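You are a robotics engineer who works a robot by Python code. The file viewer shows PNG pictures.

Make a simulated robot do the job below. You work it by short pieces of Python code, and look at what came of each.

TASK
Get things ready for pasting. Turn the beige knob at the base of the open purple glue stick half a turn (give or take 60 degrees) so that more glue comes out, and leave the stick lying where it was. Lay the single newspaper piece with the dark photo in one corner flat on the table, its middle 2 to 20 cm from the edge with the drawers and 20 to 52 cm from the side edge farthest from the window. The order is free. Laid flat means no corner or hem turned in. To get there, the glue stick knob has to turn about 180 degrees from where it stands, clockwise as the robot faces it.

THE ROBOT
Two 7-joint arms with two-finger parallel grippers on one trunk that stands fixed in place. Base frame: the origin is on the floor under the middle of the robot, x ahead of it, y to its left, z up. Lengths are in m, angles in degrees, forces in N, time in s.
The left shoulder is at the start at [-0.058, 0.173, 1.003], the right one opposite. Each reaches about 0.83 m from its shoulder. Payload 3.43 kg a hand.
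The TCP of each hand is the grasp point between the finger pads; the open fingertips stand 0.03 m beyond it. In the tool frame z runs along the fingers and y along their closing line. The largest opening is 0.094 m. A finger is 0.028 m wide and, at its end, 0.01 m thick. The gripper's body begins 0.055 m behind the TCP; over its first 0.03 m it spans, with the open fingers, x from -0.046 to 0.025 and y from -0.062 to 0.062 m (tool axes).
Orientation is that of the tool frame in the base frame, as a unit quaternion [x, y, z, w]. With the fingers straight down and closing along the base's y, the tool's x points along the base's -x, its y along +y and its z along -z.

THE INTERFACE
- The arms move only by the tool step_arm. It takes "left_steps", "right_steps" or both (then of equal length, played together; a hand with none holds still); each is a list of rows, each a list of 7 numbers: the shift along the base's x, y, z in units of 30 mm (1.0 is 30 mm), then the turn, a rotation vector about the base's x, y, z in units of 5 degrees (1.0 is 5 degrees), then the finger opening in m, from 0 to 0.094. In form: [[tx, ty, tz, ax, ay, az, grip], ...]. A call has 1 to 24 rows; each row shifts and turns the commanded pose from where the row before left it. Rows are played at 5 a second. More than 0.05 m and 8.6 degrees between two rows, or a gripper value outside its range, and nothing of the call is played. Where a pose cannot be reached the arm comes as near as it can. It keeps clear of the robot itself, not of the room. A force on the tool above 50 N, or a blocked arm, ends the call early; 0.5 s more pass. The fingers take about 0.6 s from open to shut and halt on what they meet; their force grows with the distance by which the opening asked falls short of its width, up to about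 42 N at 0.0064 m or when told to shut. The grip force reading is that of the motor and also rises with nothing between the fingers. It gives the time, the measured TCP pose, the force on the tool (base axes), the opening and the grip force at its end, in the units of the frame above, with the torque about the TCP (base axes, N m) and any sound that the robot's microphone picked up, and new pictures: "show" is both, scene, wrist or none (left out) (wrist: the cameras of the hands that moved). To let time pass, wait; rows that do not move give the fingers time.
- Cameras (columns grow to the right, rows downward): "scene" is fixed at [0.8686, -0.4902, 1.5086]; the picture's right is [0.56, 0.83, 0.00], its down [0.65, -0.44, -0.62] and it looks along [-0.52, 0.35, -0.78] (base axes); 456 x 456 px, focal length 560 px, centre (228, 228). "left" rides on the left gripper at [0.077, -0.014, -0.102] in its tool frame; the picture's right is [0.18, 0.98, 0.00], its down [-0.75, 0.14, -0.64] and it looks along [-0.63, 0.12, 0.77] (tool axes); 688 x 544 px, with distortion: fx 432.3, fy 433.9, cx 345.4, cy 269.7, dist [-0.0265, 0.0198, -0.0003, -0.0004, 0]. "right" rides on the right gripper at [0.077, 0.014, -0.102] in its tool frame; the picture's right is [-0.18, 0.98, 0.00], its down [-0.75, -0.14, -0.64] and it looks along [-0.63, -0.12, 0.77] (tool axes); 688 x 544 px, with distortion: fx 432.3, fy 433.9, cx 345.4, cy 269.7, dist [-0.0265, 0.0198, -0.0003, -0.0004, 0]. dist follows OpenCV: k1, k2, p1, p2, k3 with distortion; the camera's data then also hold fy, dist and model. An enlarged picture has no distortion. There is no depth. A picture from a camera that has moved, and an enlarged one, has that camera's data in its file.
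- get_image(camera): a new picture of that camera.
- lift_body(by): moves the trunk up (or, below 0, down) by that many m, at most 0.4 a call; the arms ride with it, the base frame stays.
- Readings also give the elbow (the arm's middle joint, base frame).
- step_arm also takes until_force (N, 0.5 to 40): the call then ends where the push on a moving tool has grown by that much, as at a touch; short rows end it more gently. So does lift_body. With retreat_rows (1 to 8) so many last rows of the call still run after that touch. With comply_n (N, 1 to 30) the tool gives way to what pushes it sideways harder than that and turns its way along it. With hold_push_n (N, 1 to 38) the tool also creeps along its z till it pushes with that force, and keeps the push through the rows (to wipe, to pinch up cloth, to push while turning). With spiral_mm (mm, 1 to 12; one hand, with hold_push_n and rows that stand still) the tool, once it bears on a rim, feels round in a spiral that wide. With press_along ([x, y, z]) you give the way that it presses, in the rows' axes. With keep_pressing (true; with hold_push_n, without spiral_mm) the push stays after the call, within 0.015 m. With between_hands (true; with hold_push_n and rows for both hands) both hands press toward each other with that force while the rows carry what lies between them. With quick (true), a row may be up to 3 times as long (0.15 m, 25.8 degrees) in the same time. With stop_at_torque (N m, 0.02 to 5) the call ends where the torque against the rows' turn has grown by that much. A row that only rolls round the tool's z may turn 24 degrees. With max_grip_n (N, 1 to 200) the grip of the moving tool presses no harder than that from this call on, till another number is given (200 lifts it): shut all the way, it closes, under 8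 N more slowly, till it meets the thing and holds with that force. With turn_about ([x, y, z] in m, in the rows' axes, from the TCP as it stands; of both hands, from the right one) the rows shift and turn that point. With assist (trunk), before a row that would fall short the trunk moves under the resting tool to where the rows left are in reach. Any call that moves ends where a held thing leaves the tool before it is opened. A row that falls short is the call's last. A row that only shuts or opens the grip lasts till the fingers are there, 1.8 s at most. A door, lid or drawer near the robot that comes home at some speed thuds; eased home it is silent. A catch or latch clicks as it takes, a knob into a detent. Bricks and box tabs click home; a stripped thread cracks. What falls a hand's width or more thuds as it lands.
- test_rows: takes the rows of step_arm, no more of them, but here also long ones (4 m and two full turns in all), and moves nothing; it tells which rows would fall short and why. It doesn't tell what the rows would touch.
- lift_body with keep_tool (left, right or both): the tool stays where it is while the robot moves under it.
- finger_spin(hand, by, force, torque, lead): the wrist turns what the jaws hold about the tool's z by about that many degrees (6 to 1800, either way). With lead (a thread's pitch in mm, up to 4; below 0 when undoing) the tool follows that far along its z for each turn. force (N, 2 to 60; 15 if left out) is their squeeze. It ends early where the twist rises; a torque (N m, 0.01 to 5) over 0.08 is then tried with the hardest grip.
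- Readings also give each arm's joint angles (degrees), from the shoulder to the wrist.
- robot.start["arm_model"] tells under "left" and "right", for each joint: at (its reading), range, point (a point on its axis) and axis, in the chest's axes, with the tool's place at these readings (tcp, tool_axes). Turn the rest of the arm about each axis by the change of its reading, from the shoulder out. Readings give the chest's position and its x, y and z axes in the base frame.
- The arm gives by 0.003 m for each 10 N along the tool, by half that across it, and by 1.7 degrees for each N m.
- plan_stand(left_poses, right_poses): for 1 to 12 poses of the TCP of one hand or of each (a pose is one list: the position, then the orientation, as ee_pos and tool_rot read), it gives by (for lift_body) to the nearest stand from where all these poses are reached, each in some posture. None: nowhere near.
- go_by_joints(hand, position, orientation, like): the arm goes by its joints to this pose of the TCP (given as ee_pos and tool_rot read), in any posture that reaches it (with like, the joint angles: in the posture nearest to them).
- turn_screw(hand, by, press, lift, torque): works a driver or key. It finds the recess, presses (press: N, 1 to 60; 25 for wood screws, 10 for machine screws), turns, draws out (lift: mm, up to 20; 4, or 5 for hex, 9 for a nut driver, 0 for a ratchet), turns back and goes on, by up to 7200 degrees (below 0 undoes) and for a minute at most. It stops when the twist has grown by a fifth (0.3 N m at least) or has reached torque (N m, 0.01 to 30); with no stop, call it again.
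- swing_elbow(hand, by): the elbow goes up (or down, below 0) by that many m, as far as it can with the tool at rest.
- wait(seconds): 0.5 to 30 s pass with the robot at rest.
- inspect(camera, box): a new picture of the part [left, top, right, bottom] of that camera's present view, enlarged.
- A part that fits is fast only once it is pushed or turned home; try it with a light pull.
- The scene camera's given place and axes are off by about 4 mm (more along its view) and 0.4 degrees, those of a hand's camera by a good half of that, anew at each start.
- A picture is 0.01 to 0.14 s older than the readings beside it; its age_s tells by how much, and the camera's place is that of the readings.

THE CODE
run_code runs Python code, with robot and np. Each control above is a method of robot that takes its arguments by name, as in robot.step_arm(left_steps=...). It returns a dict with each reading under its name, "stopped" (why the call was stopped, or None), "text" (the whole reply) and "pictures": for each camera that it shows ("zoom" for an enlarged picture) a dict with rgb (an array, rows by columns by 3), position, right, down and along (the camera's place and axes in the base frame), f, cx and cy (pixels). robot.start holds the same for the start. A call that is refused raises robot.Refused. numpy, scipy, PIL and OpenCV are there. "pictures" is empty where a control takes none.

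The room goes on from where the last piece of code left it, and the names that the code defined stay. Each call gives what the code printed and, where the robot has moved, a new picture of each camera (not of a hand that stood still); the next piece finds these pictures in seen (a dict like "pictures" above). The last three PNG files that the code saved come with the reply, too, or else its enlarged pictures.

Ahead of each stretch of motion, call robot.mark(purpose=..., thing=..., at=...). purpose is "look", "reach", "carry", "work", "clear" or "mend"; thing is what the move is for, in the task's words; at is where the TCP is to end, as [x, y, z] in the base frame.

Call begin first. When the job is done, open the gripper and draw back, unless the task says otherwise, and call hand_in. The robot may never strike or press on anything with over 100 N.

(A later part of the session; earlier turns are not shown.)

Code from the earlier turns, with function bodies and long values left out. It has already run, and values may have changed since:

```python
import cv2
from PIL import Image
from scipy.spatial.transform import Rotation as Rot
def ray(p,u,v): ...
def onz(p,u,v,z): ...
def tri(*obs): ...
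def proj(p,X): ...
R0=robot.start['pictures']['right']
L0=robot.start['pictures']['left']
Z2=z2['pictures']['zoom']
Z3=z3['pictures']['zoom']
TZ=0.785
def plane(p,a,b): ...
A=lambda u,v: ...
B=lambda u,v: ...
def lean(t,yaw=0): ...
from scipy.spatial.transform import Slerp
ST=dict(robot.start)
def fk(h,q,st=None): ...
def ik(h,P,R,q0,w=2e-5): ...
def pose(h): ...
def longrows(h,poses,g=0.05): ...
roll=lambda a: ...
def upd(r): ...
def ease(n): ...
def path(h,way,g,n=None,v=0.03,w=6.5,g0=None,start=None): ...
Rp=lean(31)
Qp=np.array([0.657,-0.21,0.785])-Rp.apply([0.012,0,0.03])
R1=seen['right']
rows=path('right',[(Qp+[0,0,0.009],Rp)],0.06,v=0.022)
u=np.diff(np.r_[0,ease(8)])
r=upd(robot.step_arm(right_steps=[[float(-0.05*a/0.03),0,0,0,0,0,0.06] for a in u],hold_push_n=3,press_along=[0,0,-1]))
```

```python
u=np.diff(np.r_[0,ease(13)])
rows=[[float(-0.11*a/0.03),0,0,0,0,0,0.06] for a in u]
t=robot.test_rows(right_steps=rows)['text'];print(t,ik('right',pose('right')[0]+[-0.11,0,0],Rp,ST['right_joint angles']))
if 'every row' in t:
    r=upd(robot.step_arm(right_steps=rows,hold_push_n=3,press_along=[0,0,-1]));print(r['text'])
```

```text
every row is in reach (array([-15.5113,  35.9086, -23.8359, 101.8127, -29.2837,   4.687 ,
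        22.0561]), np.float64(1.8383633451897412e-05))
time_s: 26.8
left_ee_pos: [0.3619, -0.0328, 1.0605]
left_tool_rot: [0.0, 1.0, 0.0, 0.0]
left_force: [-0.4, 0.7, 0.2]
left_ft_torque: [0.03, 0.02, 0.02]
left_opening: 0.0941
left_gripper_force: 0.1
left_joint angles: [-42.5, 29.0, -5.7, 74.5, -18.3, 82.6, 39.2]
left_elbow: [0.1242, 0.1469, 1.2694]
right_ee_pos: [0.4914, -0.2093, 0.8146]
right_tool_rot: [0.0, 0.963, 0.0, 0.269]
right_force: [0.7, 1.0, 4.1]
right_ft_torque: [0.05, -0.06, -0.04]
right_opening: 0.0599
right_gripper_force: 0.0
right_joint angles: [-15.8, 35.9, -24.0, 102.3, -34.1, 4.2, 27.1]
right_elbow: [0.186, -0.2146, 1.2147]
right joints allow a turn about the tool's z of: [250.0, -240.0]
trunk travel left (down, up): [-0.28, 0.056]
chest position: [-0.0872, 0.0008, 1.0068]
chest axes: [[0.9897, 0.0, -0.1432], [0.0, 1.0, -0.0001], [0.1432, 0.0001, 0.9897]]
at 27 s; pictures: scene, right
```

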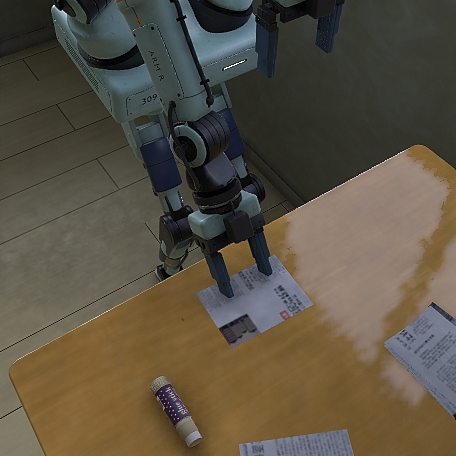

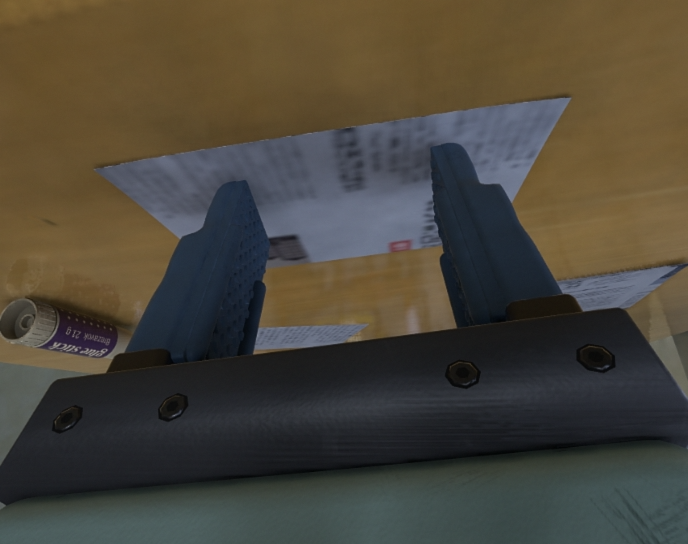

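```python
TZ=0.7825
Sx=seen['scene'];C=[onz(Sx,*uv,0.784) for uv in [(196,293),(274,254),(314,305),(231,346)]];print(np.array(C),np.mean(C,0))
R2=seen['right']
print('knob end',tri((R2,16,320),(Z3,289,119)))
T=27;Rg=lean(T)*roll(180);ct=np.array([0,0,0.0265]);at_=np.array([np.cos(np.radians(T)),0,np.sin(np.radians(T))])
Pg=np.array([0.614,-0.3995,TZ+0.0125])-Rg.apply(ct);print(Pg, 'lowest',(Pg+Rg.apply([-0.014,0,0.03]))[2]-TZ)
kt=ct-0.048*at_
def present(K,phi,al,psi=0):
    ph,a=np.radians([phi,al]);f=np.array([np.cos(ph),0,-np.sin(ph)]);l=np.array([0,1,0.]);n=np.cross(f,l)
    z=np.cos(a)*f+np.sin(a)*l;x=np.sin(a)*f-np.cos(a)*l
    RH=roll(psi)*Rot.from_matrix(np.c_[x,np.cross(z,x),z]);n=roll(psi).apply(n)
    PH=np.array(K)-RH.apply(kt);ax=RH.apply(at_)
    RL=Rot.from_matrix(np.c_[-n,np.cross(ax,-n),ax]);PL=np.array(K)-0.019*ax
    return PH,RH,PL,RL
def follow(h,q,way,n=12):
    p,r,_=fk(h,q);out=[]
    for P,R in way:
        sl=Slerp([0,1],Rot.concatenate([r,R]));e=0
        for u in np.arange(1,n+1)/n:
            q,ee=ik(h,p+(P-p)*u,sl(u),q);e=max(e,ee)
        out.append((q.round(0),round(e,4)));p,r=P,R
    return out
qg=follow('right',ST['right_joint angles'],[(np.array([0.55,-0.3,0.88]),lean(25)*roll(90)),(Pg,Rg)]);print(qg)
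for K,phi,al in [([0.50,-0.17,0.95],35,20),([0.50,-0.17,0.95],45,20),([0.52,-0.2,0.95],30,15),([0.50,-0.2,0.95],40,10),([0.48,-0.15,0.95],45,25)]:
    PH,RH,PL,RL=present(K,phi,al)
    print(K,phi,al,'R',follow('right',qg[-1][0],[(Pg+[-0.01,0,0.05],Rg),(PH,RH)])[-1])
    print('   L',follow('left',ST['left_joint angles'],[(PL,RL),(PL,RL*roll(90)),(PL,RL*roll(179))],8))
```

```text
[[ 0.4687 -0.2789  0.784 ]
 [ 0.4765 -0.1373  0.784 ]
 [ 0.5847 -0.1442  0.784 ]
 [ 0.5709 -0.2842  0.784 ]] [ 0.5252 -0.2112  0.784 ]
knob end (array([ 0.5687, -0.401 ,  0.7929]), [0.0009522293661609721, 0.0009522293661607639])
[ 0.602  -0.3995  0.8186] lowest 0.0030256101689870585
[(array([ -6.,  38., -23.,  73.,   4.,  34.,  73.]), np.float64(0.0)), (array([  8.,  60., -34.,  37.,  30.,  48., 145.]), np.float64(0.0))]
[0.5, -0.17, 0.95] 35 20 R (array([ -3.,  20., -15., 107., 103.,  23., 146.]), np.float64(0.0))
   L [(array([-24.,  40.,   4.,  96., -32., -15.,  25.]), np.float64(0.0)), (array([-45.,  43., -25.,  96., -50., -26., -32.]), np.float64(0.0)), (array([ -62.,   53.,  -53.,   96.,  -53.,  -40., -101.]), np.float64(0.0))]
[0.5, -0.17, 0.95] 45 20 R (array([-32.,  28., -52., 104.,  90.,  34., 172.]), np.float64(0.0095))
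   L [(array([-14.,  42.,  19.,  91., -21.,   0.,  14.]), np.float64(0.0)), (array([-14.,  42.,  20.,  91., -66.,   0., -31.]), np.float64(0.0)), (array([ -15.,   42.,   18.,   91., -110.,   -1.,  -75.]), np.float64(0.0001))]
[0.52, -0.2, 0.95] 30 15 R (array([  0.,  22., -14., 106., 118.,  24., 130.]), np.float64(0.0))
   L [(array([-17.,  48.,  15.,  88., -37., -16.,  20.]), np.float64(0.0)), (array([-38.,  48., -16.,  88., -51., -27., -38.]), np.float64(0.0)), (array([ -55.,   55.,  -44.,   88.,  -51.,  -40., -109.]), np.float64(0.0))]
[0.5, -0.2, 0.95] 40 10 R (array([-10.,  18., -22., 107.,  97.,  12., 156.]), np.float64(0.0))
   L [(array([ -1.,  52.,  38.,  88., -23.,  -1.,  -0.]), np.float64(0.0)), (array([ -4.,  50.,  34.,  88., -68.,  -4., -43.]), np.float64(0.0)), (array([ -19.,   46.,   11.,   88.,  -78.,  -16., -110.]), np.float64(0.0))]
[0.48, -0.15, 0.95] 45 25 R (array([-34.,  28., -55., 106.,  90.,  40., 172.]), np.float64(0.0054))
   L [(array([-26.,  36.,   4.,  99., -25.,  -4.,  26.]), np.float64(0.0)), (array([-36.,  36., -10.,  99., -65.,  -9., -19.]), np.float64(0.0)), (array([-54.,  40., -34.,  99., -72., -20., -90.]), np.float64(0.0))]
at 27 s; pictures: none, as the robot has not moved
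```

```python
def play(h,rows,**kw):
    k=int(np.ceil(len(rows)/24));m=int(np.ceil(len(rows)/k))
    for i in range(0,len(rows),m):
        r=upd(robot.step_arm(**{h+'_steps':rows[i:i+m]},**kw))
        if r['stopped']: print('STOP',r['stopped']);break
    return r
p,rr=pose('right')
up=[[0,0,0.006/0.03,0,0,0,0.06],[0,0,0.014/0.03,0,0,0,0.06]]
Pa=Pg-0.045*Rg.apply([0,0,1])
rows=path('right',[([0.535,-0.29,0.885],lean(27)*roll(90)),(Pa,Rg)],0.055,n=24,start=(p+[0,0,0.02],rr))
print(max(np.linalg.norm(a[3:6])*5 for a in rows))
t=robot.test_rows(right_steps=longrows('right',[(p+[0,0,0.02],rr),([0.535,-0.29,0.885],lean(27)*roll(90)),(Pa,Rg),(Pg,Rg)]))['text'];print(t)
if 'every row' in t and max(np.linalg.norm(a[3:6])*5 for a in rows)<8.6:
    robot.mark(purpose='clear',thing='newspaper piece with the dark photo',at=[float(x) for x in p+[0,0,0.02]])
    play('right',up)
    robot.mark(purpose='reach',thing='purple glue stick',at=[float(x) for x in Pg])
    r=play('right',rows);print(r['text'])
```

```text
8.575116333108761
every row is in reach
time_s: 36.0
left_ee_pos: [0.362, -0.0329, 1.0605]
left_tool_rot: [0.0, 1.0, 0.0, 0.0]
left_force: [0.4, 0.6, -0.7]
left_ft_torque: [0.03, -0.01, 0.01]
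left_opening: 0.0941
left_gripper_force: 0.0
left_joint angles: [-42.5, 29.0, -5.7, 74.5, -18.3, 82.6, 39.2]
left_elbow: [0.1242, 0.1469, 1.2694]
right_ee_pos: [0.5819, -0.3989, 0.8576]
right_tool_rot: [0.972, 0.001, 0.234, -0.001]
right_force: [0.1, -1.0, -0.2]
right_ft_torque: [0.0, 0.03, -0.01]
right_opening: 0.0551
right_gripper_force: 0.2
right_joint angles: [2.6, 51.8, -38.2, 50.0, 33.8, 45.9, 140.6]
right_elbow: [0.2279, -0.2632, 1.1187]
right joints allow a turn about the tool's z of: [40.0, -350.0]
trunk travel left (down, up): [-0.28, 0.056]
chest position: [-0.0871, 0.0007, 1.0068]
chest axes: [[0.9897, 0.0, -0.1434], [0.0, 1.0, 0.0], [0.1434, 0.0, 0.9897]]
at 36 s; pictures: scene, right
```

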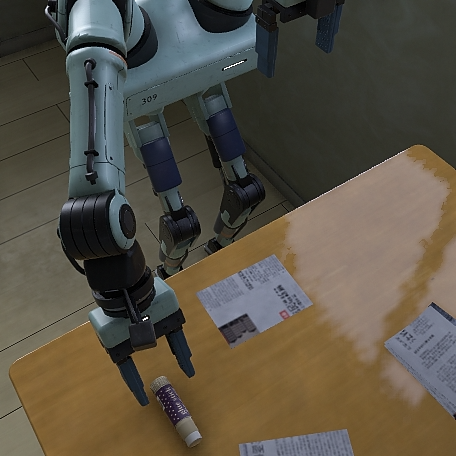

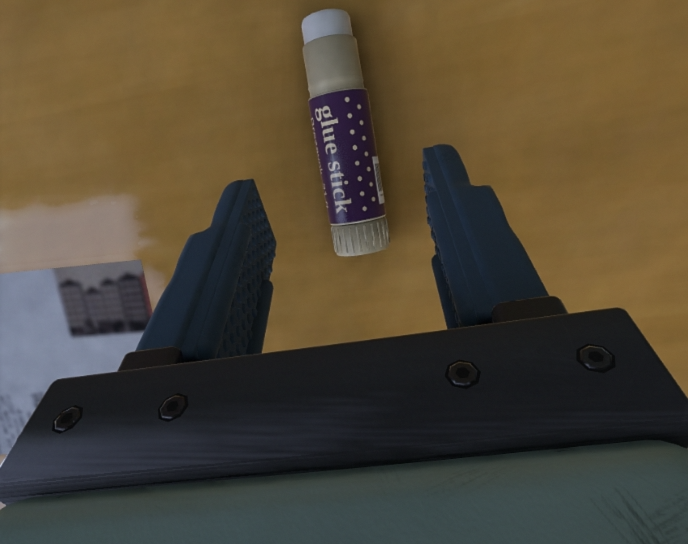

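```python
R3=seen['right'];zc=TZ+0.0125
for n,a,b in [('knob end',(334,252),(389,247)),('knob/body',(330,226),(387,217)),('body end',(309,99),(369,89)),('neck end',(303,45),(356,38)),('glue',(302,19),(350,13))]:
    P=onz(R3,*a,zc);Q=onz(R3,*b,zc);print(n,(P+Q)/2,np.linalg.norm(P-Q))
print(tri((R3,347.5,99.5),B(286,604),A(439,580)),tri((R3,364.5,208.5),B(209,341),A(285,331)))
zz=robot.inspect(camera='right',box=[180,0,520,270])
```

```text
knob end [ 0.57   -0.4006  0.795 ] 0.02428458336629849
knob/body [ 0.5823 -0.4012  0.795 ] 0.025028280032765724
body end [ 0.6349 -0.4017  0.795 ] 0.024888930064112528
neck end [ 0.655  -0.4013  0.795 ] 0.021432899640491748
glue [ 0.6644 -0.4016  0.795 ] 0.019193596953679285
(array([ 0.628 , -0.4041,  0.8094]), [0.002455891915633396, 0.0010989526481241195, 0.0020187200077957258]) (array([ 0.5859, -0.4041,  0.8088]), [0.0030111830209625296, 0.0010790982614336444, 0.0027207968495881777])
at 39 s; pictures: 064_zoom.png
```

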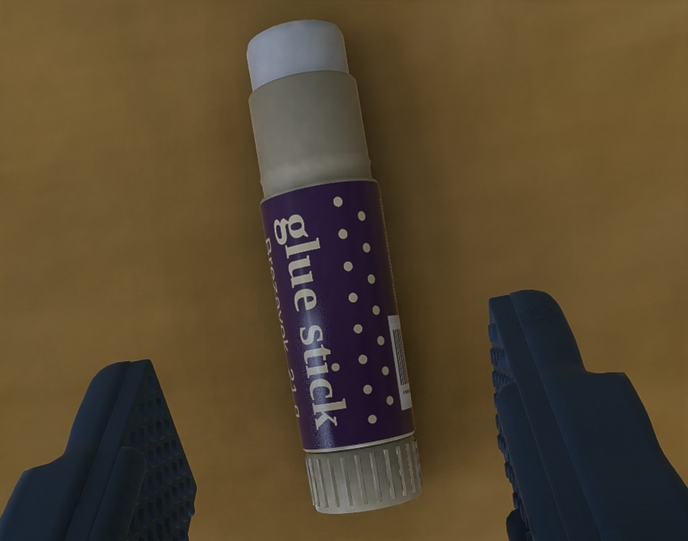

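```python
ZG0=zz['pictures']['zoom']
Pg=np.array([0.6055,-0.401,0.8168])
rows=path('right',[(Pg,Rg)],0.04,v=0.014,g0=0.055)
r=play('right',rows);print(r['right_ee_pos'],r['right_force'])
if not r['stopped'] and abs(r['right_force'][2])<4:
    r=play('right',[[0,0,0,0,0,0,0.0]],max_grip_n=20);print(r['text'])
```

```text
[0.6036, -0.4037, 0.816] [0.5, -0.7, 0.5]
time_s: 45.0
left_ee_pos: [0.362, -0.0329, 1.0604]
left_tool_rot: [0.0, 1.0, 0.0, 0.0]
left_force: [-0.5, 1.1, 0.2]
left_mean force: [0.16, 0.03, 0.03]
left_ft_torque: [0.02, 0.02, -0.01]
left_opening: 0.0941
left_gripper_force: 0.0
left_joint angles: [-42.5, 29.0, -5.7, 74.5, -18.3, 82.6, 39.2]
left_elbow: [0.1242, 0.1469, 1.2694]
right_ee_pos: [0.6035, -0.4038, 0.816]
right_tool_rot: [0.972, -0.004, 0.234, 0.001]
right_force: [0.6, -0.3, -0.4]
right_mean force: [-0.01, 0.11, -0.17]
right_ft_torque: [0.01, -0.02, 0.01]
right_opening: 0.0238
right_gripper_force: 20.7
right_joint angles: [8.2, 62.4, -37.6, 34.0, 34.6, 49.4, 145.0]
right_elbow: [0.2441, -0.2761, 1.0581]
right joints allow a turn about the tool's z of: [30.0, -340.0]
trunk travel left (down, up): [-0.28, 0.056]
chest position: [-0.0871, 0.0007, 1.0068]
chest axes: [[0.9897, 0.0, -0.1434], [0.0, 1.0, 0.0], [0.1434, 0.0, 0.9897]]
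at 45 s; pictures: scene, right
```

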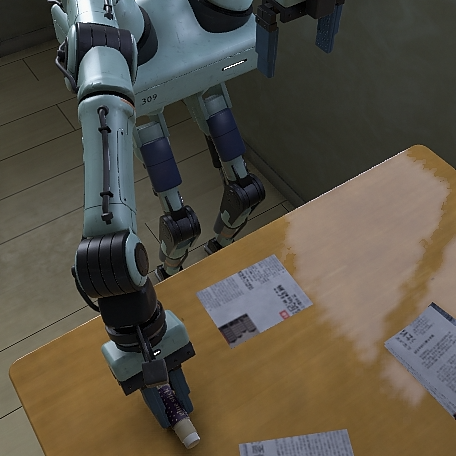

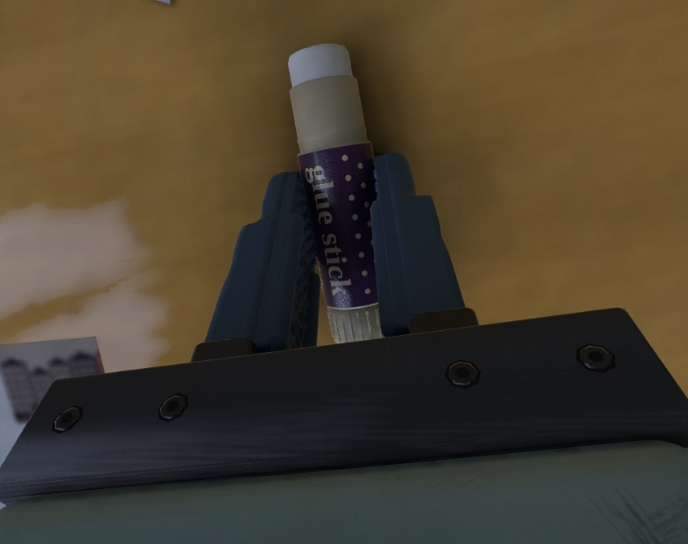

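```python
PG,RG=pose('right');G1=seen['right']
ZG1=robot.inspect(camera='right',box=[140,30,540,350])['pictures']['zoom']
kt=RG.inv().apply(np.array([0.569,PG[1],0.795])-PG);kt[1]=0;at_=RG.inv().apply([1,0,0]);at_[1]=0;at_/=np.linalg.norm(at_);print(kt,at_)
for K,phi,al in [([0.50,-0.19,0.95],20,20),([0.50,-0.19,0.95],15,20),([0.52,-0.2,0.95],20,20),([0.52,-0.2,0.96],10,20),([0.5,-0.2,0.95],25,15)]:
    PH,RH,PL,RL=present(K,phi,al)
    print(K,phi,al,'R',follow('right',ST['right_joint angles'],[(PG+[-0.01,0,0.05],RG),(PH,RH)])[-1])
    print('   L',follow('left',ST['left_joint angles'],[(PL,RL),(PL,RL*roll(90)),(PL,RL*roll(179))],8))
    ax=RL.apply([0,0,1])
    print(robot.test_rows(right_steps=longrows('right',[(PG+[-0.01,0,0.05],RG),(PH,RH),(PH,RH),(PH,RH),(PH,RH)],0),left_steps=longrows('left',[pose('left'),(PL-0.05*ax,RL),(PL,RL),(PL,RL*roll(90)),(PL,RL*roll(185))],0.03))['text'])
```

```text
[-0.0403  0.      0.003 ] [0.8904 0.     0.4551]
[0.5, -0.19, 0.95] 20 20 R (array([  5.,  23., -11., 112., 127.,  40., 115.]), np.float64(0.0))
   L [(array([-50.,  48., -29.,  99., -26., -39.,  30.]), np.float64(0.0)), (array([-69.,  65., -61.,  99., -29., -51., -29.]), np.float64(0.0)), (array([-76.,  92., -89.,  99., -22., -64., -86.]), np.float64(0.0))]
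every row is in reach
[0.5, -0.19, 0.95] 15 20 R (array([  8.,  24.,  -8., 113., 131.,  45., 108.]), np.float64(0.0))
   L [(array([-54.,  52., -36., 100., -23., -47.,  30.]), np.float64(0.0)), (array([-72.,  72., -68., 100., -22., -57., -28.]), np.float64(0.0)), (array([-76., 102., -96., 100., -13., -67., -83.]), np.float64(0.0))]
every row is in reach
[0.52, -0.2, 0.95] 20 20 R (array([  6.,  25., -11., 106., 123.,  38., 119.]), np.float64(0.0))
   L [(array([-46.,  50., -25.,  93., -28., -36.,  30.]), np.float64(0.0)), (array([-65.,  65., -58.,  93., -30., -47., -29.]), np.float64(0.0)), (array([-73.,  90., -87.,  93., -24., -61., -87.]), np.float64(0.0))]
every row is in reach
[0.52, -0.2, 0.96] 10 20 R (array([ 12.,  26.,  -5., 108., 130.,  48., 107.]), np.float64(0.0))
   L [(array([-55.,  56., -39.,  95., -21., -49.,  30.]), np.float64(0.0)), (array([-71.,  77., -71.,  95., -17., -58., -28.]), np.float64(0.0)), (array([ -73.,  106., -101.,   95.,   -7.,  -65.,  -82.]), np.float64(0.0))]
every row is in reach
[0.5, -0.2, 0.95] 25 15 R (array([ -1.,  20., -17., 112., 130.,  32., 116.]), np.float64(0.0))
   L [(array([-31.,  45.,  -4.,  95., -35., -29.,  25.]), np.float64(0.0)), (array([-52.,  51., -35.,  95., -41., -40., -40.]), np.float64(0.0)), (array([ -67.,   66.,  -63.,   95.,  -38.,  -54., -106.]), np.float64(0.0))]
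every row is in reach
at 52 s; pictures: scene, 068_zoom.png
```

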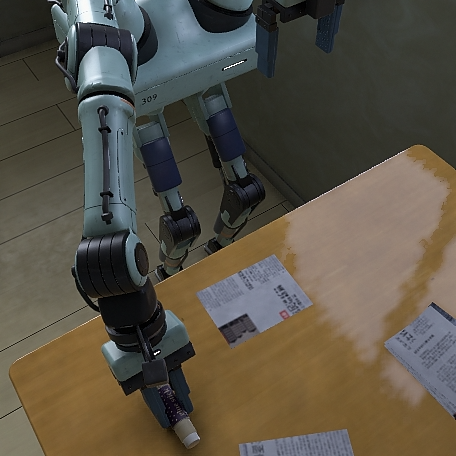

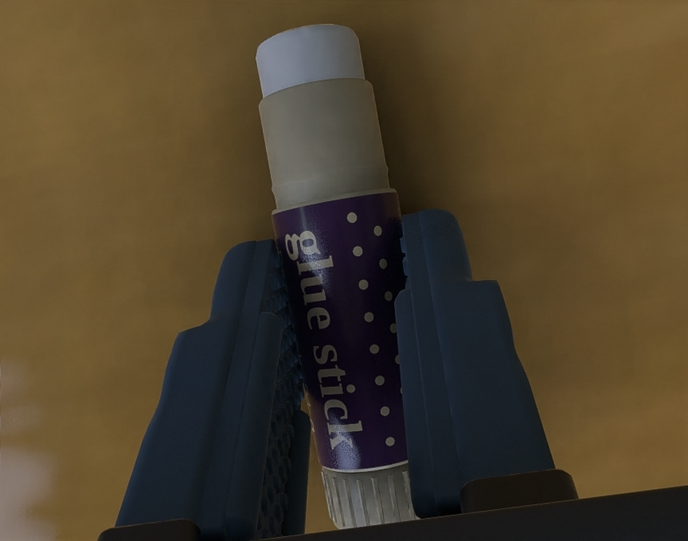

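```python
K=np.array([0.51,-0.2,0.95]);PH,RH,PL,RL=present(K,25,18);ax=RL.apply([0,0,1])
Rm=Slerp([0,1],Rot.concatenate([RG,RH]))
rr=path('right',[(PG+[-0.003,0,0.025],RG),(PG+[-0.025,0.04,0.085],Rm(0.3)),(PH,RH)],0.0,n=22,v=0.02)
lr=path('left',[(PL-0.04*ax,RL)],0.036,n=22,g0=0.094)
t=robot.test_rows(right_steps=rr,left_steps=lr)['text'];print(t,max(np.linalg.norm(a[3:6])*5 for a in rr),np.array(rr[:3]))
if 'every row' in t:
    robot.mark(purpose='carry',thing='purple glue stick',at=[float(x) for x in PH])
    r=upd(robot.step_arm(right_steps=rr,left_steps=lr));print(r['text'],PH,PL-0.04*ax)
```

```text
every row is in reach 5.2440067306336555 [[-0.0139 -0.0072  0.1369  0.      0.     -0.      0.    ]
 [-0.0291 -0.0098  0.2716  0.      0.      0.      0.    ]
 [-0.0522  0.0137  0.3941  0.      0.      0.      0.    ]]
time_s: 60.0
left_ee_pos: [0.4725, -0.1595, 0.9679]
left_tool_rot: [0.204, 0.779, -0.323, 0.497]
left_force: [-0.2, -0.4, -0.8]
left_ft_torque: [0.03, 0.0, 0.0]
left_opening: 0.036
left_gripper_force: 0.0
left_joint angles: [-40.2, 40.3, -16.7, 103.3, -32.7, -32.9, 29.1]
left_elbow: [0.1627, 0.1141, 1.2337]
right_ee_pos: [0.5208, -0.238, 0.946]
right_tool_rot: [0.649, -0.53, 0.284, -0.467]
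right_force: [0.6, 1.3, -1.1]
right_ft_torque: [-0.01, 0.01, 0.03]
right_opening: 0.0239
right_gripper_force: 19.8
right_joint angles: [5.2, 22.1, -9.6, 108.1, 122.8, 30.9, 121.4]
right_elbow: [0.1321, -0.2881, 1.24]
left joints allow a turn about the tool's z of: [300.0, -320.0]
right joints allow a turn about the tool's z of: [110.0, -360.0]
trunk travel left (down, up): [-0.28, 0.056]
chest position: [-0.0871, 0.0007, 1.0068]
chest axes: [[0.9897, 0.0, -0.1434], [0.0, 1.0, 0.0], [0.1434, 0.0, 0.9897]] [ 0.5187 -0.2392  0.9459] [ 0.4721 -0.1583  0.9677]
at 60 s; pictures: scene, right, left
```

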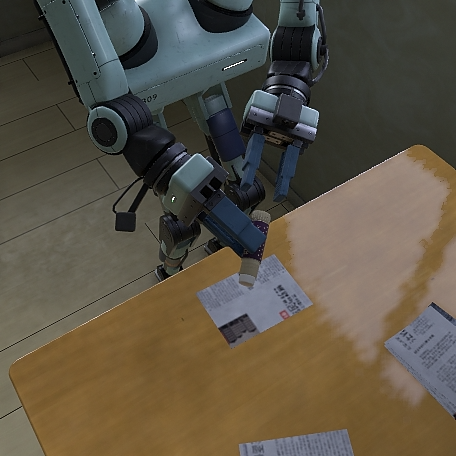

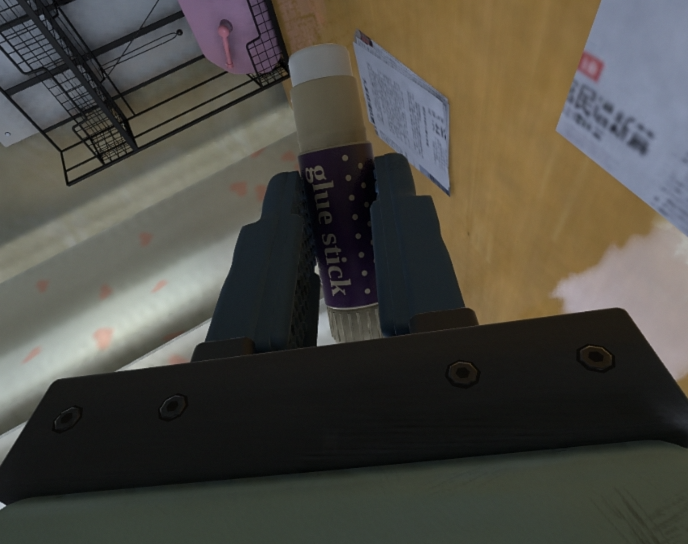

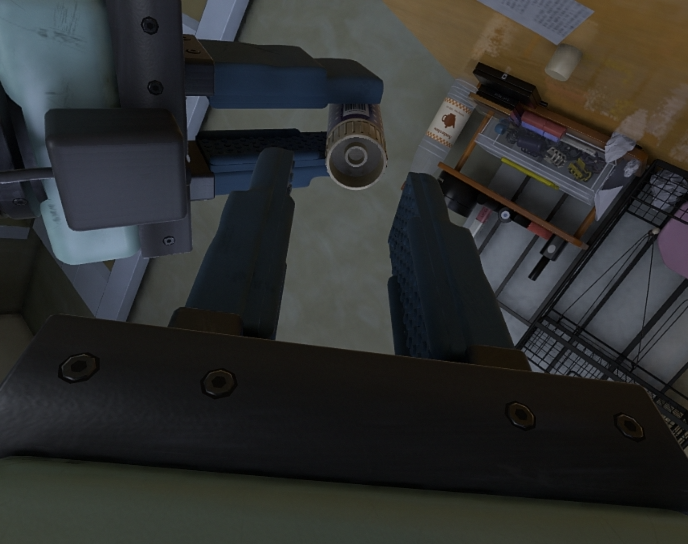

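```python
L1=seen['left'];S1=seen['scene']
ph,rh=pose('right');pl,rl=pose('left')
Kp=ph+rh.apply(kt);axp=rh.apply(at_)
print('pred knob in left tool',rl.inv().apply(Kp-pl),rl.inv().apply(axp),proj(L1,Kp))
ZL=robot.inspect(camera='left',box=[280,95,440,222])['pictures']['zoom']
ZS=robot.inspect(camera='scene',box=[195,160,325,290])['pictures']['zoom']
def ring(c,a,r):
    e1=np.cross(a,[0,0,1]);e1/=np.linalg.norm(e1);e2=np.cross(a,e1)
    return [c+r*(np.cos(t)*e1+np.sin(t)*e2) for t in np.linspace(0,2*np.pi,36,endpoint=False)]
def over(p,pts,name,s=1):
    im=cv2.resize(np.clip(255*(p['rgb']/255.)**0.7,0,255).astype(np.uint8),None,fx=s,fy=s,interpolation=cv2.INTER_CUBIC)
    for X in pts:
        u=proj(p,X)*s;cv2.circle(im,(int(round(u[0])),int(round(u[1]))),1,(255,0,0),-1)
    Image.fromarray(im).save(name)
tips=[pl+rl.apply([sx*0.012,sy*0.018,0.03]) for sx in(-1,1) for sy in(-1,1)]
over(ZL,ring(Kp,axp,0.012)+[Kp]+tips,'a.png');over(ZS,ring(Kp,axp,0.012)+ring(Kp+0.0125*axp,axp,0.0125)+ring(Kp+0.095*axp,axp,0.0095)+tips,'b.png',2)
```

```text
pred knob in left tool [-0.0003  0.003   0.0586] [ 0.     -0.0044  1.    ] [350.5037 164.7675]
at 63 s; pictures: a.png, b.png
```

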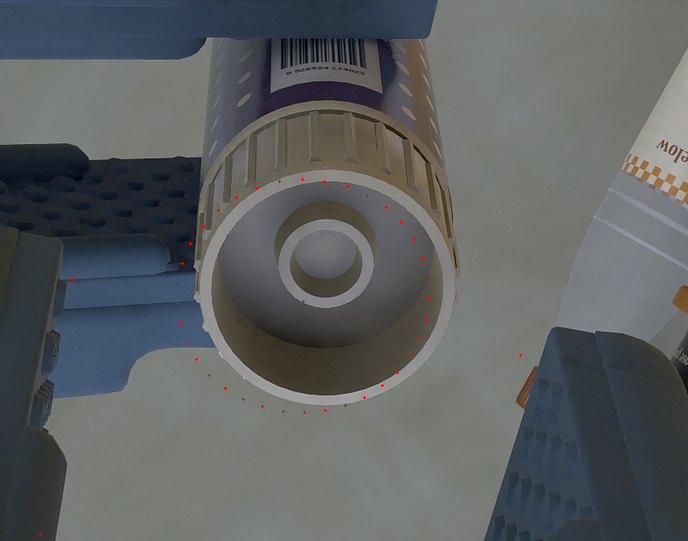

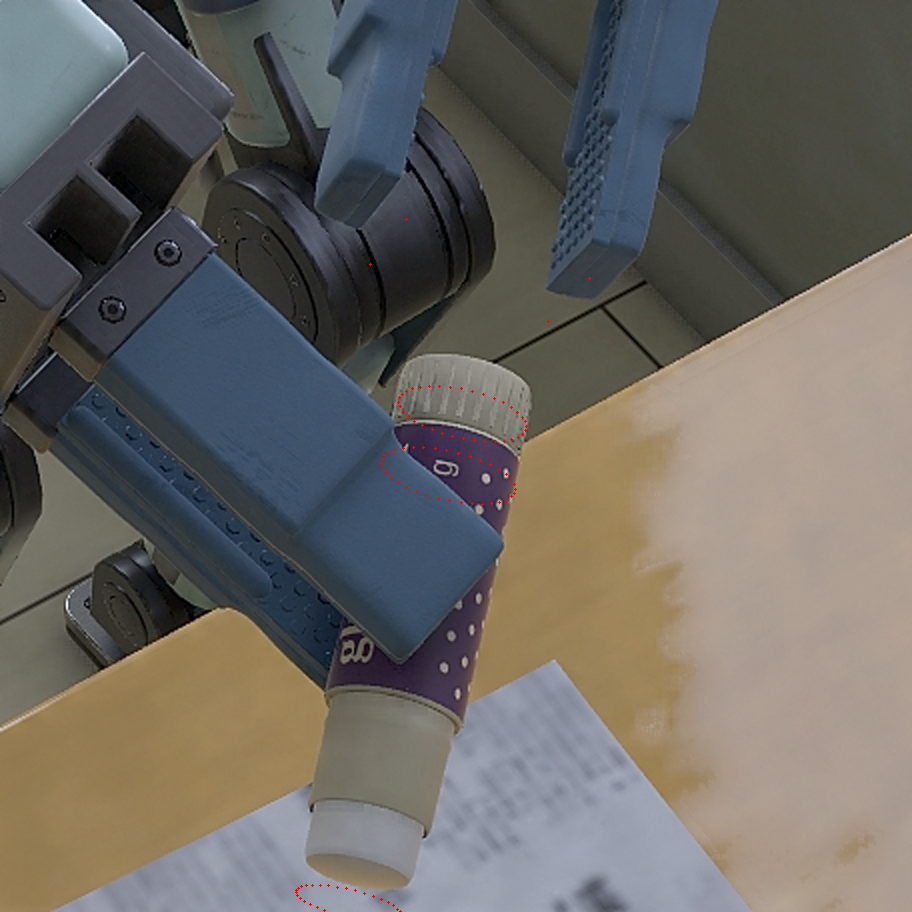

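```python
ZB=robot.inspect(camera='right',box=[140,30,540,350])['pictures']['zoom']
Pk=pl+rl.apply([-0.0004,0.004,0.0386])
robot.mark(purpose='reach',thing='beige knob of the glue stick',at=[float(x) for x in Pk])
rows=path('left',[(pl+rl.apply([-0.0003,0.0032,0.022]),rl),(Pk,rl)],0.033,n=8)
r=play('left',rows,until_force=5);print(r['text'])
ZL2=robot.inspect(camera='left',box=[250,110,450,270])['pictures']['zoom']
ZS2=robot.inspect(camera='scene',box=[215,175,305,265])['pictures']['zoom']
over(ZL2,[],'a.png');over(ZS2,[],'b.png',2)
ph,rh=pose('right');pl,rl=pose('left');print(rl.inv().apply(ph+rh.apply(kt)-pl),rl.inv().apply(rh.apply(at_)))
```

```text
time_s: 68.6
left_ee_pos: [0.4984, -0.1831, 0.9571]
left_tool_rot: [0.204, 0.78, -0.323, 0.497]
left_force: [0.1, 0.3, 0.8]
left_ft_torque: [-0.01, 0.01, 0.0]
left_opening: 0.0332
left_gripper_force: 0.0
left_joint angles: [-39.5, 46.7, -16.1, 93.9, -34.4, -30.3, 32.7]
left_elbow: [0.1818, 0.0966, 1.2104]
right_ee_pos: [0.5208, -0.2381, 0.9459]
right_tool_rot: [0.649, -0.53, 0.284, -0.467]
right_force: [0.1, -0.9, -0.2]
right_ft_torque: [0.0, -0.01, 0.02]
right_opening: 0.0239
right_gripper_force: 19.9
right_joint angles: [5.3, 22.2, -9.6, 108.1, 122.8, 30.9, 121.3]
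right_elbow: [0.1321, -0.2881, 1.24]
left joints allow a turn about the tool's z of: [300.0, -320.0]
trunk travel left (down, up): [-0.28, 0.056]
chest position: [-0.0869, 0.0007, 1.0072]
chest axes: [[0.9897, 0.0, -0.1431], [0.0, 1.0, 0.0], [0.1431, 0.0, 0.9897]]
[ 0.0008 -0.0001  0.0222] [-0.001  -0.0051  1.    ]
at 69 s; pictures: scene, left, a.png, b.png
```

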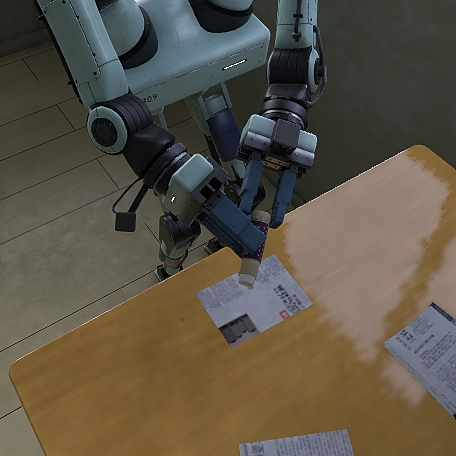

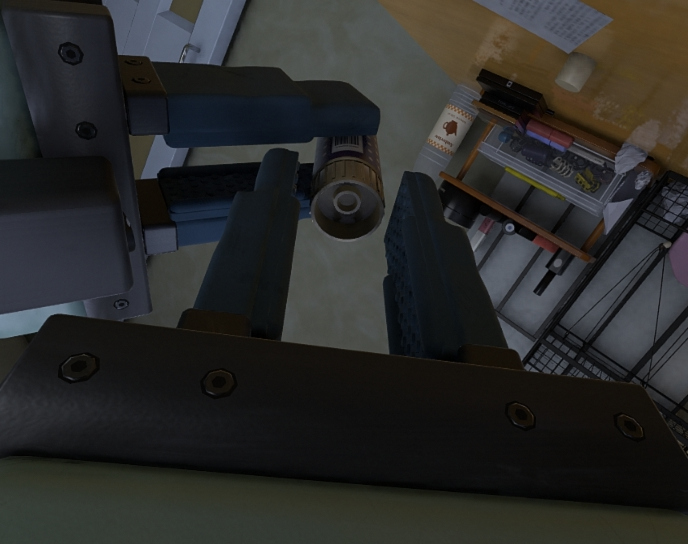

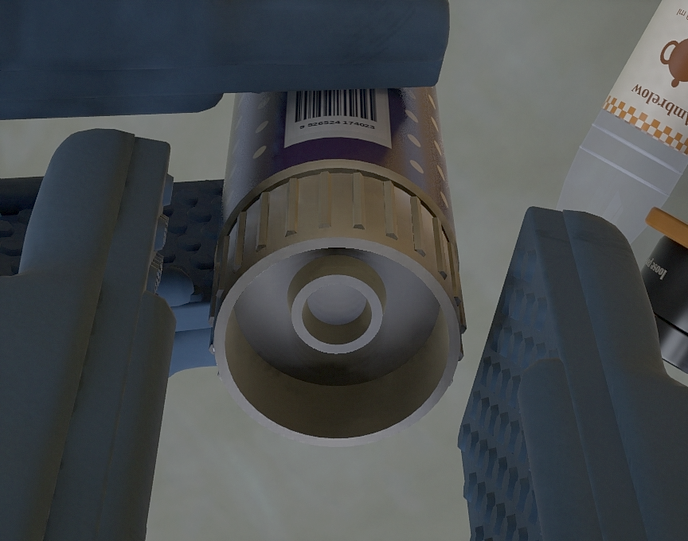

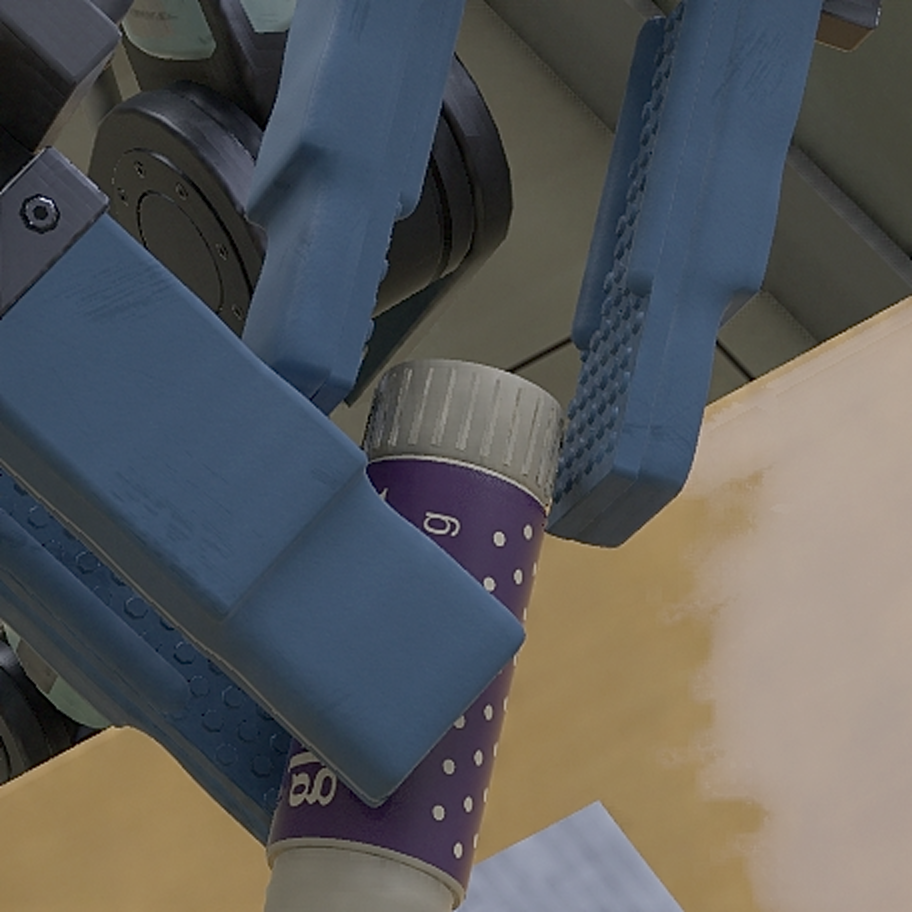

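```python
d=rl.apply([0.0006,0.0,0.0025])/0.03
r=play('left',[[*map(float,d),0,0,0,0.033],[0,0,0,0,0,0,0.0]],max_grip_n=14);print(r['text'])
ZL3=robot.inspect(camera='left',box=[250,110,450,270])['pictures']['zoom']
ZS3=robot.inspect(camera='scene',box=[205,190,310,295])['pictures']['zoom']
ZR3=robot.inspect(camera='right',box=[140,30,540,350])['pictures']['zoom']
over(ZL3,[],'a.png');over(ZS3,[],'b.png',2);over(ZR3,[],'c.png')
ph,rh=pose('right');pl,rl=pose('left');print(rl.inv().apply(ph+rh.apply(kt)-pl),rl.inv().apply(rh.apply(at_)))
```

```text
time_s: 73.3
left_ee_pos: [0.5002, -0.1838, 0.9539]
left_tool_rot: [0.204, 0.78, -0.323, 0.495]
left_force: [0.2, 1.2, 0.3]
left_ft_torque: [0.0, -0.03, -0.02]
left_opening: 0.0238
left_gripper_force: 12.5
left_joint angles: [-39.4, 47.1, -16.1, 93.4, -34.3, -30.2, 32.7]
left_elbow: [0.1791, 0.0948, 1.2084]
right_ee_pos: [0.5207, -0.2381, 0.9459]
right_tool_rot: [0.649, -0.53, 0.284, -0.467]
right_force: [-0.8, 0.2, -1.3]
right_ft_torque: [0.05, 0.01, 0.08]
right_opening: 0.0239
right_gripper_force: 20.2
right_joint angles: [5.3, 22.1, -9.6, 108.1, 122.6, 30.9, 121.5]
right_elbow: [0.1321, -0.2881, 1.24]
left joints allow a turn about the tool's z of: [300.0, -320.0]
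trunk travel left (down, up): [-0.28, 0.056]
chest position: [-0.0869, 0.0007, 1.0072]
chest axes: [[0.9897, 0.0, -0.1431], [0.0, 1.0, 0.0], [0.1431, 0.0, 0.9897]]
[-0.0013 -0.0018  0.0195] [-0.0041 -0.0043  1.    ]
at 74 s; pictures: scene, left, a.png, b.png, c.png
```

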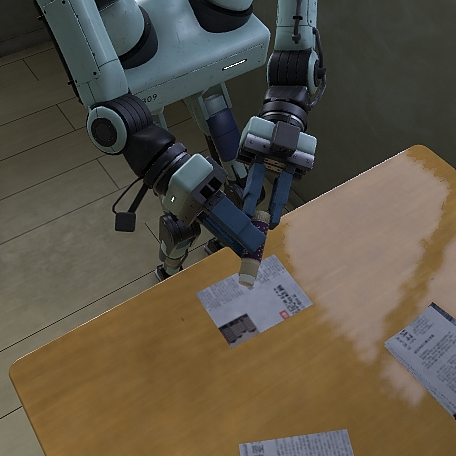

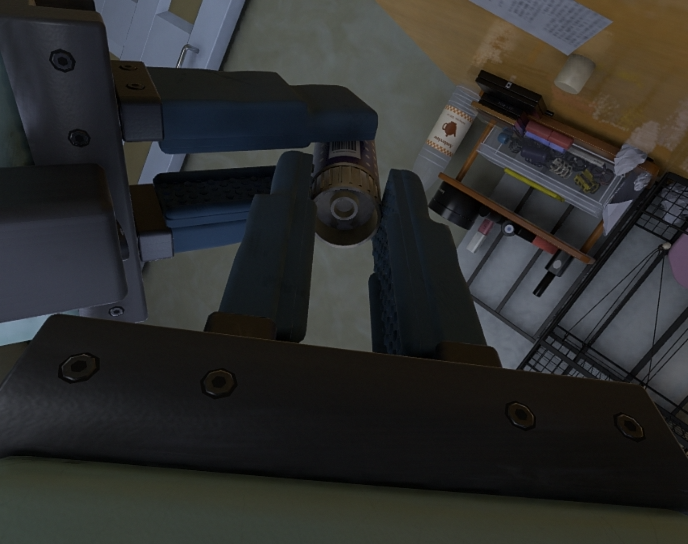

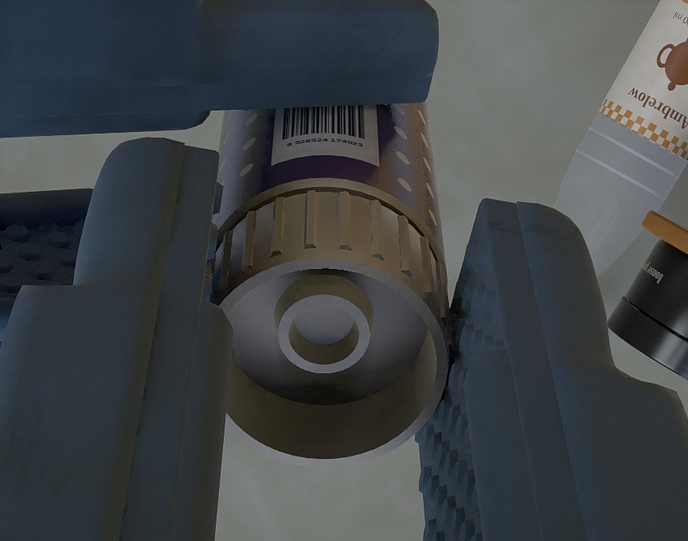

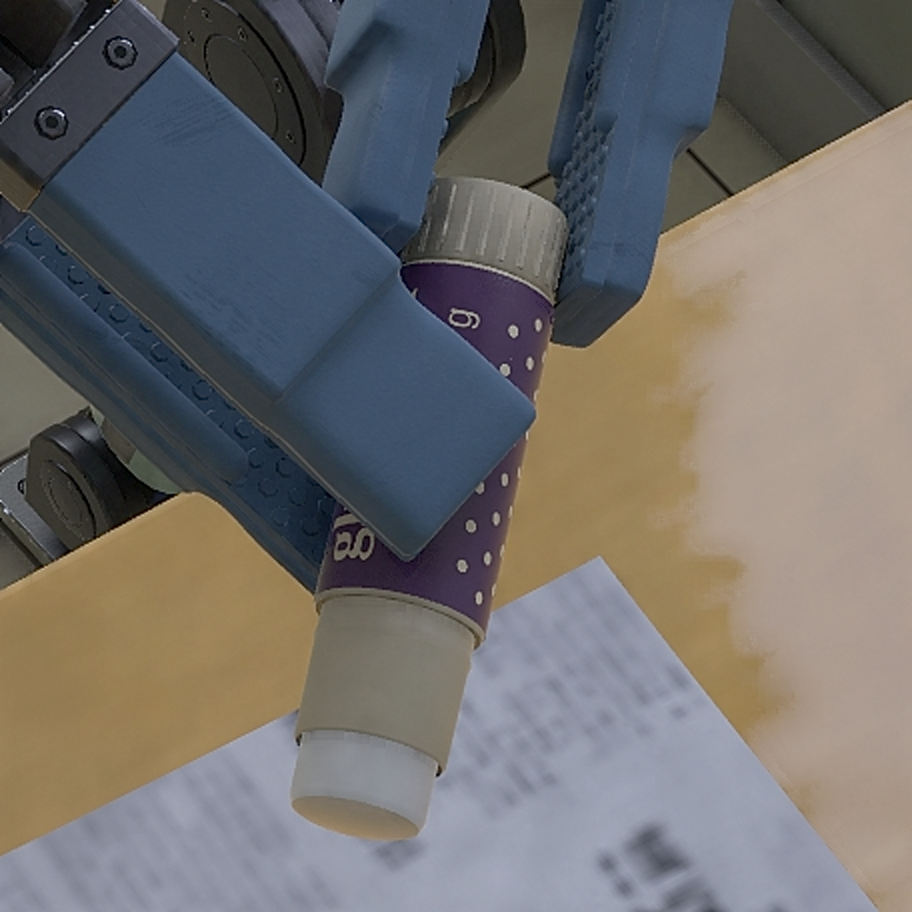

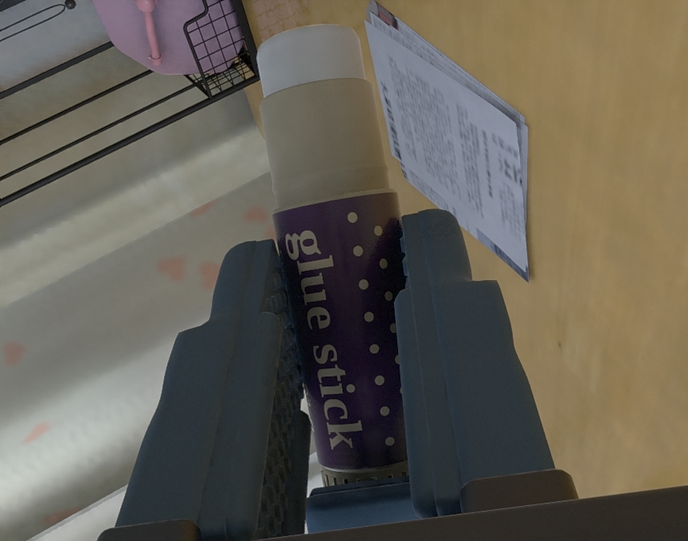

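```python
PL0,RL0=pose('left');axl=RL0.apply([0,0,1])
def turnrows(deg,n): return [[0,0,0,*map(float,axl*deg*a/5),0.0] for a in np.diff(np.r_[0,ease(n)])]
print(robot.test_rows(left_steps=turnrows(180,14))['text'])
robot.mark(purpose='work',thing='beige knob of the glue stick',at=[float(x) for x in PL0])
r=play('left',turnrows(90,14),stop_at_torque=0.35);print(r['text'])
def looks():
    a=robot.inspect(camera='left',box=[250,110,450,270])['pictures']['zoom']
    b=robot.inspect(camera='scene',box=[205,190,310,295])['pictures']['zoom']
    c=robot.inspect(camera='right',box=[140,30,540,350])['pictures']['zoom']
    over(a,[],'a.png');over(b,[],'b.png',2);over(c,[],'c.png');return a,b,c
M1=looks()
ph,rh=pose('right');pl,rl=pose('left');print(np.degrees((RL0.inv()*rl).as_rotvec()),rl.inv().apply(ph+rh.apply(kt)-pl),rl.inv().apply(rh.apply(at_)))
```

```text
every row is in reach
time_s: 80.0
left_ee_pos: [0.5006, -0.1835, 0.9543]
left_tool_rot: [0.698, 0.404, 0.122, 0.579]
left_force: [2.7, 1.8, -0.1]
left_ft_torque: [0.03, 0.02, 0.09]
left_opening: 0.0238
left_gripper_force: 12.2
left_joint angles: [-59.1, 56.7, -47.2, 93.2, -39.3, -42.2, -30.4]
left_elbow: [0.1378, 0.0146, 1.2021]
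right_ee_pos: [0.5201, -0.239, 0.9452]
right_tool_rot: [0.649, -0.529, 0.284, -0.467]
right_force: [-1.5, -1.5, -0.7]
right_ft_torque: [-0.03, -0.03, 0.05]
right_opening: 0.0239
right_gripper_force: 20.1
right_joint angles: [5.3, 22.0, -9.6, 108.1, 122.6, 31.0, 121.3]
right_elbow: [0.1301, -0.2871, 1.24]
left joints allow a turn about the tool's z of: [210.0, -360.0]
trunk travel left (down, up): [-0.28, 0.056]
chest position: [-0.0872, 0.0007, 1.0065]
chest axes: [[0.9896, 0.0, -0.1436], [0.0, 1.0, 0.0], [0.1436, 0.0, 0.9896]]
[ 0.2219 -0.1654 90.3823] [-0.0029 -0.0001  0.02  ] [0.001  0.0061 1.    ]
at 80 s; pictures: scene, left, a.png, b.png, c.png
```

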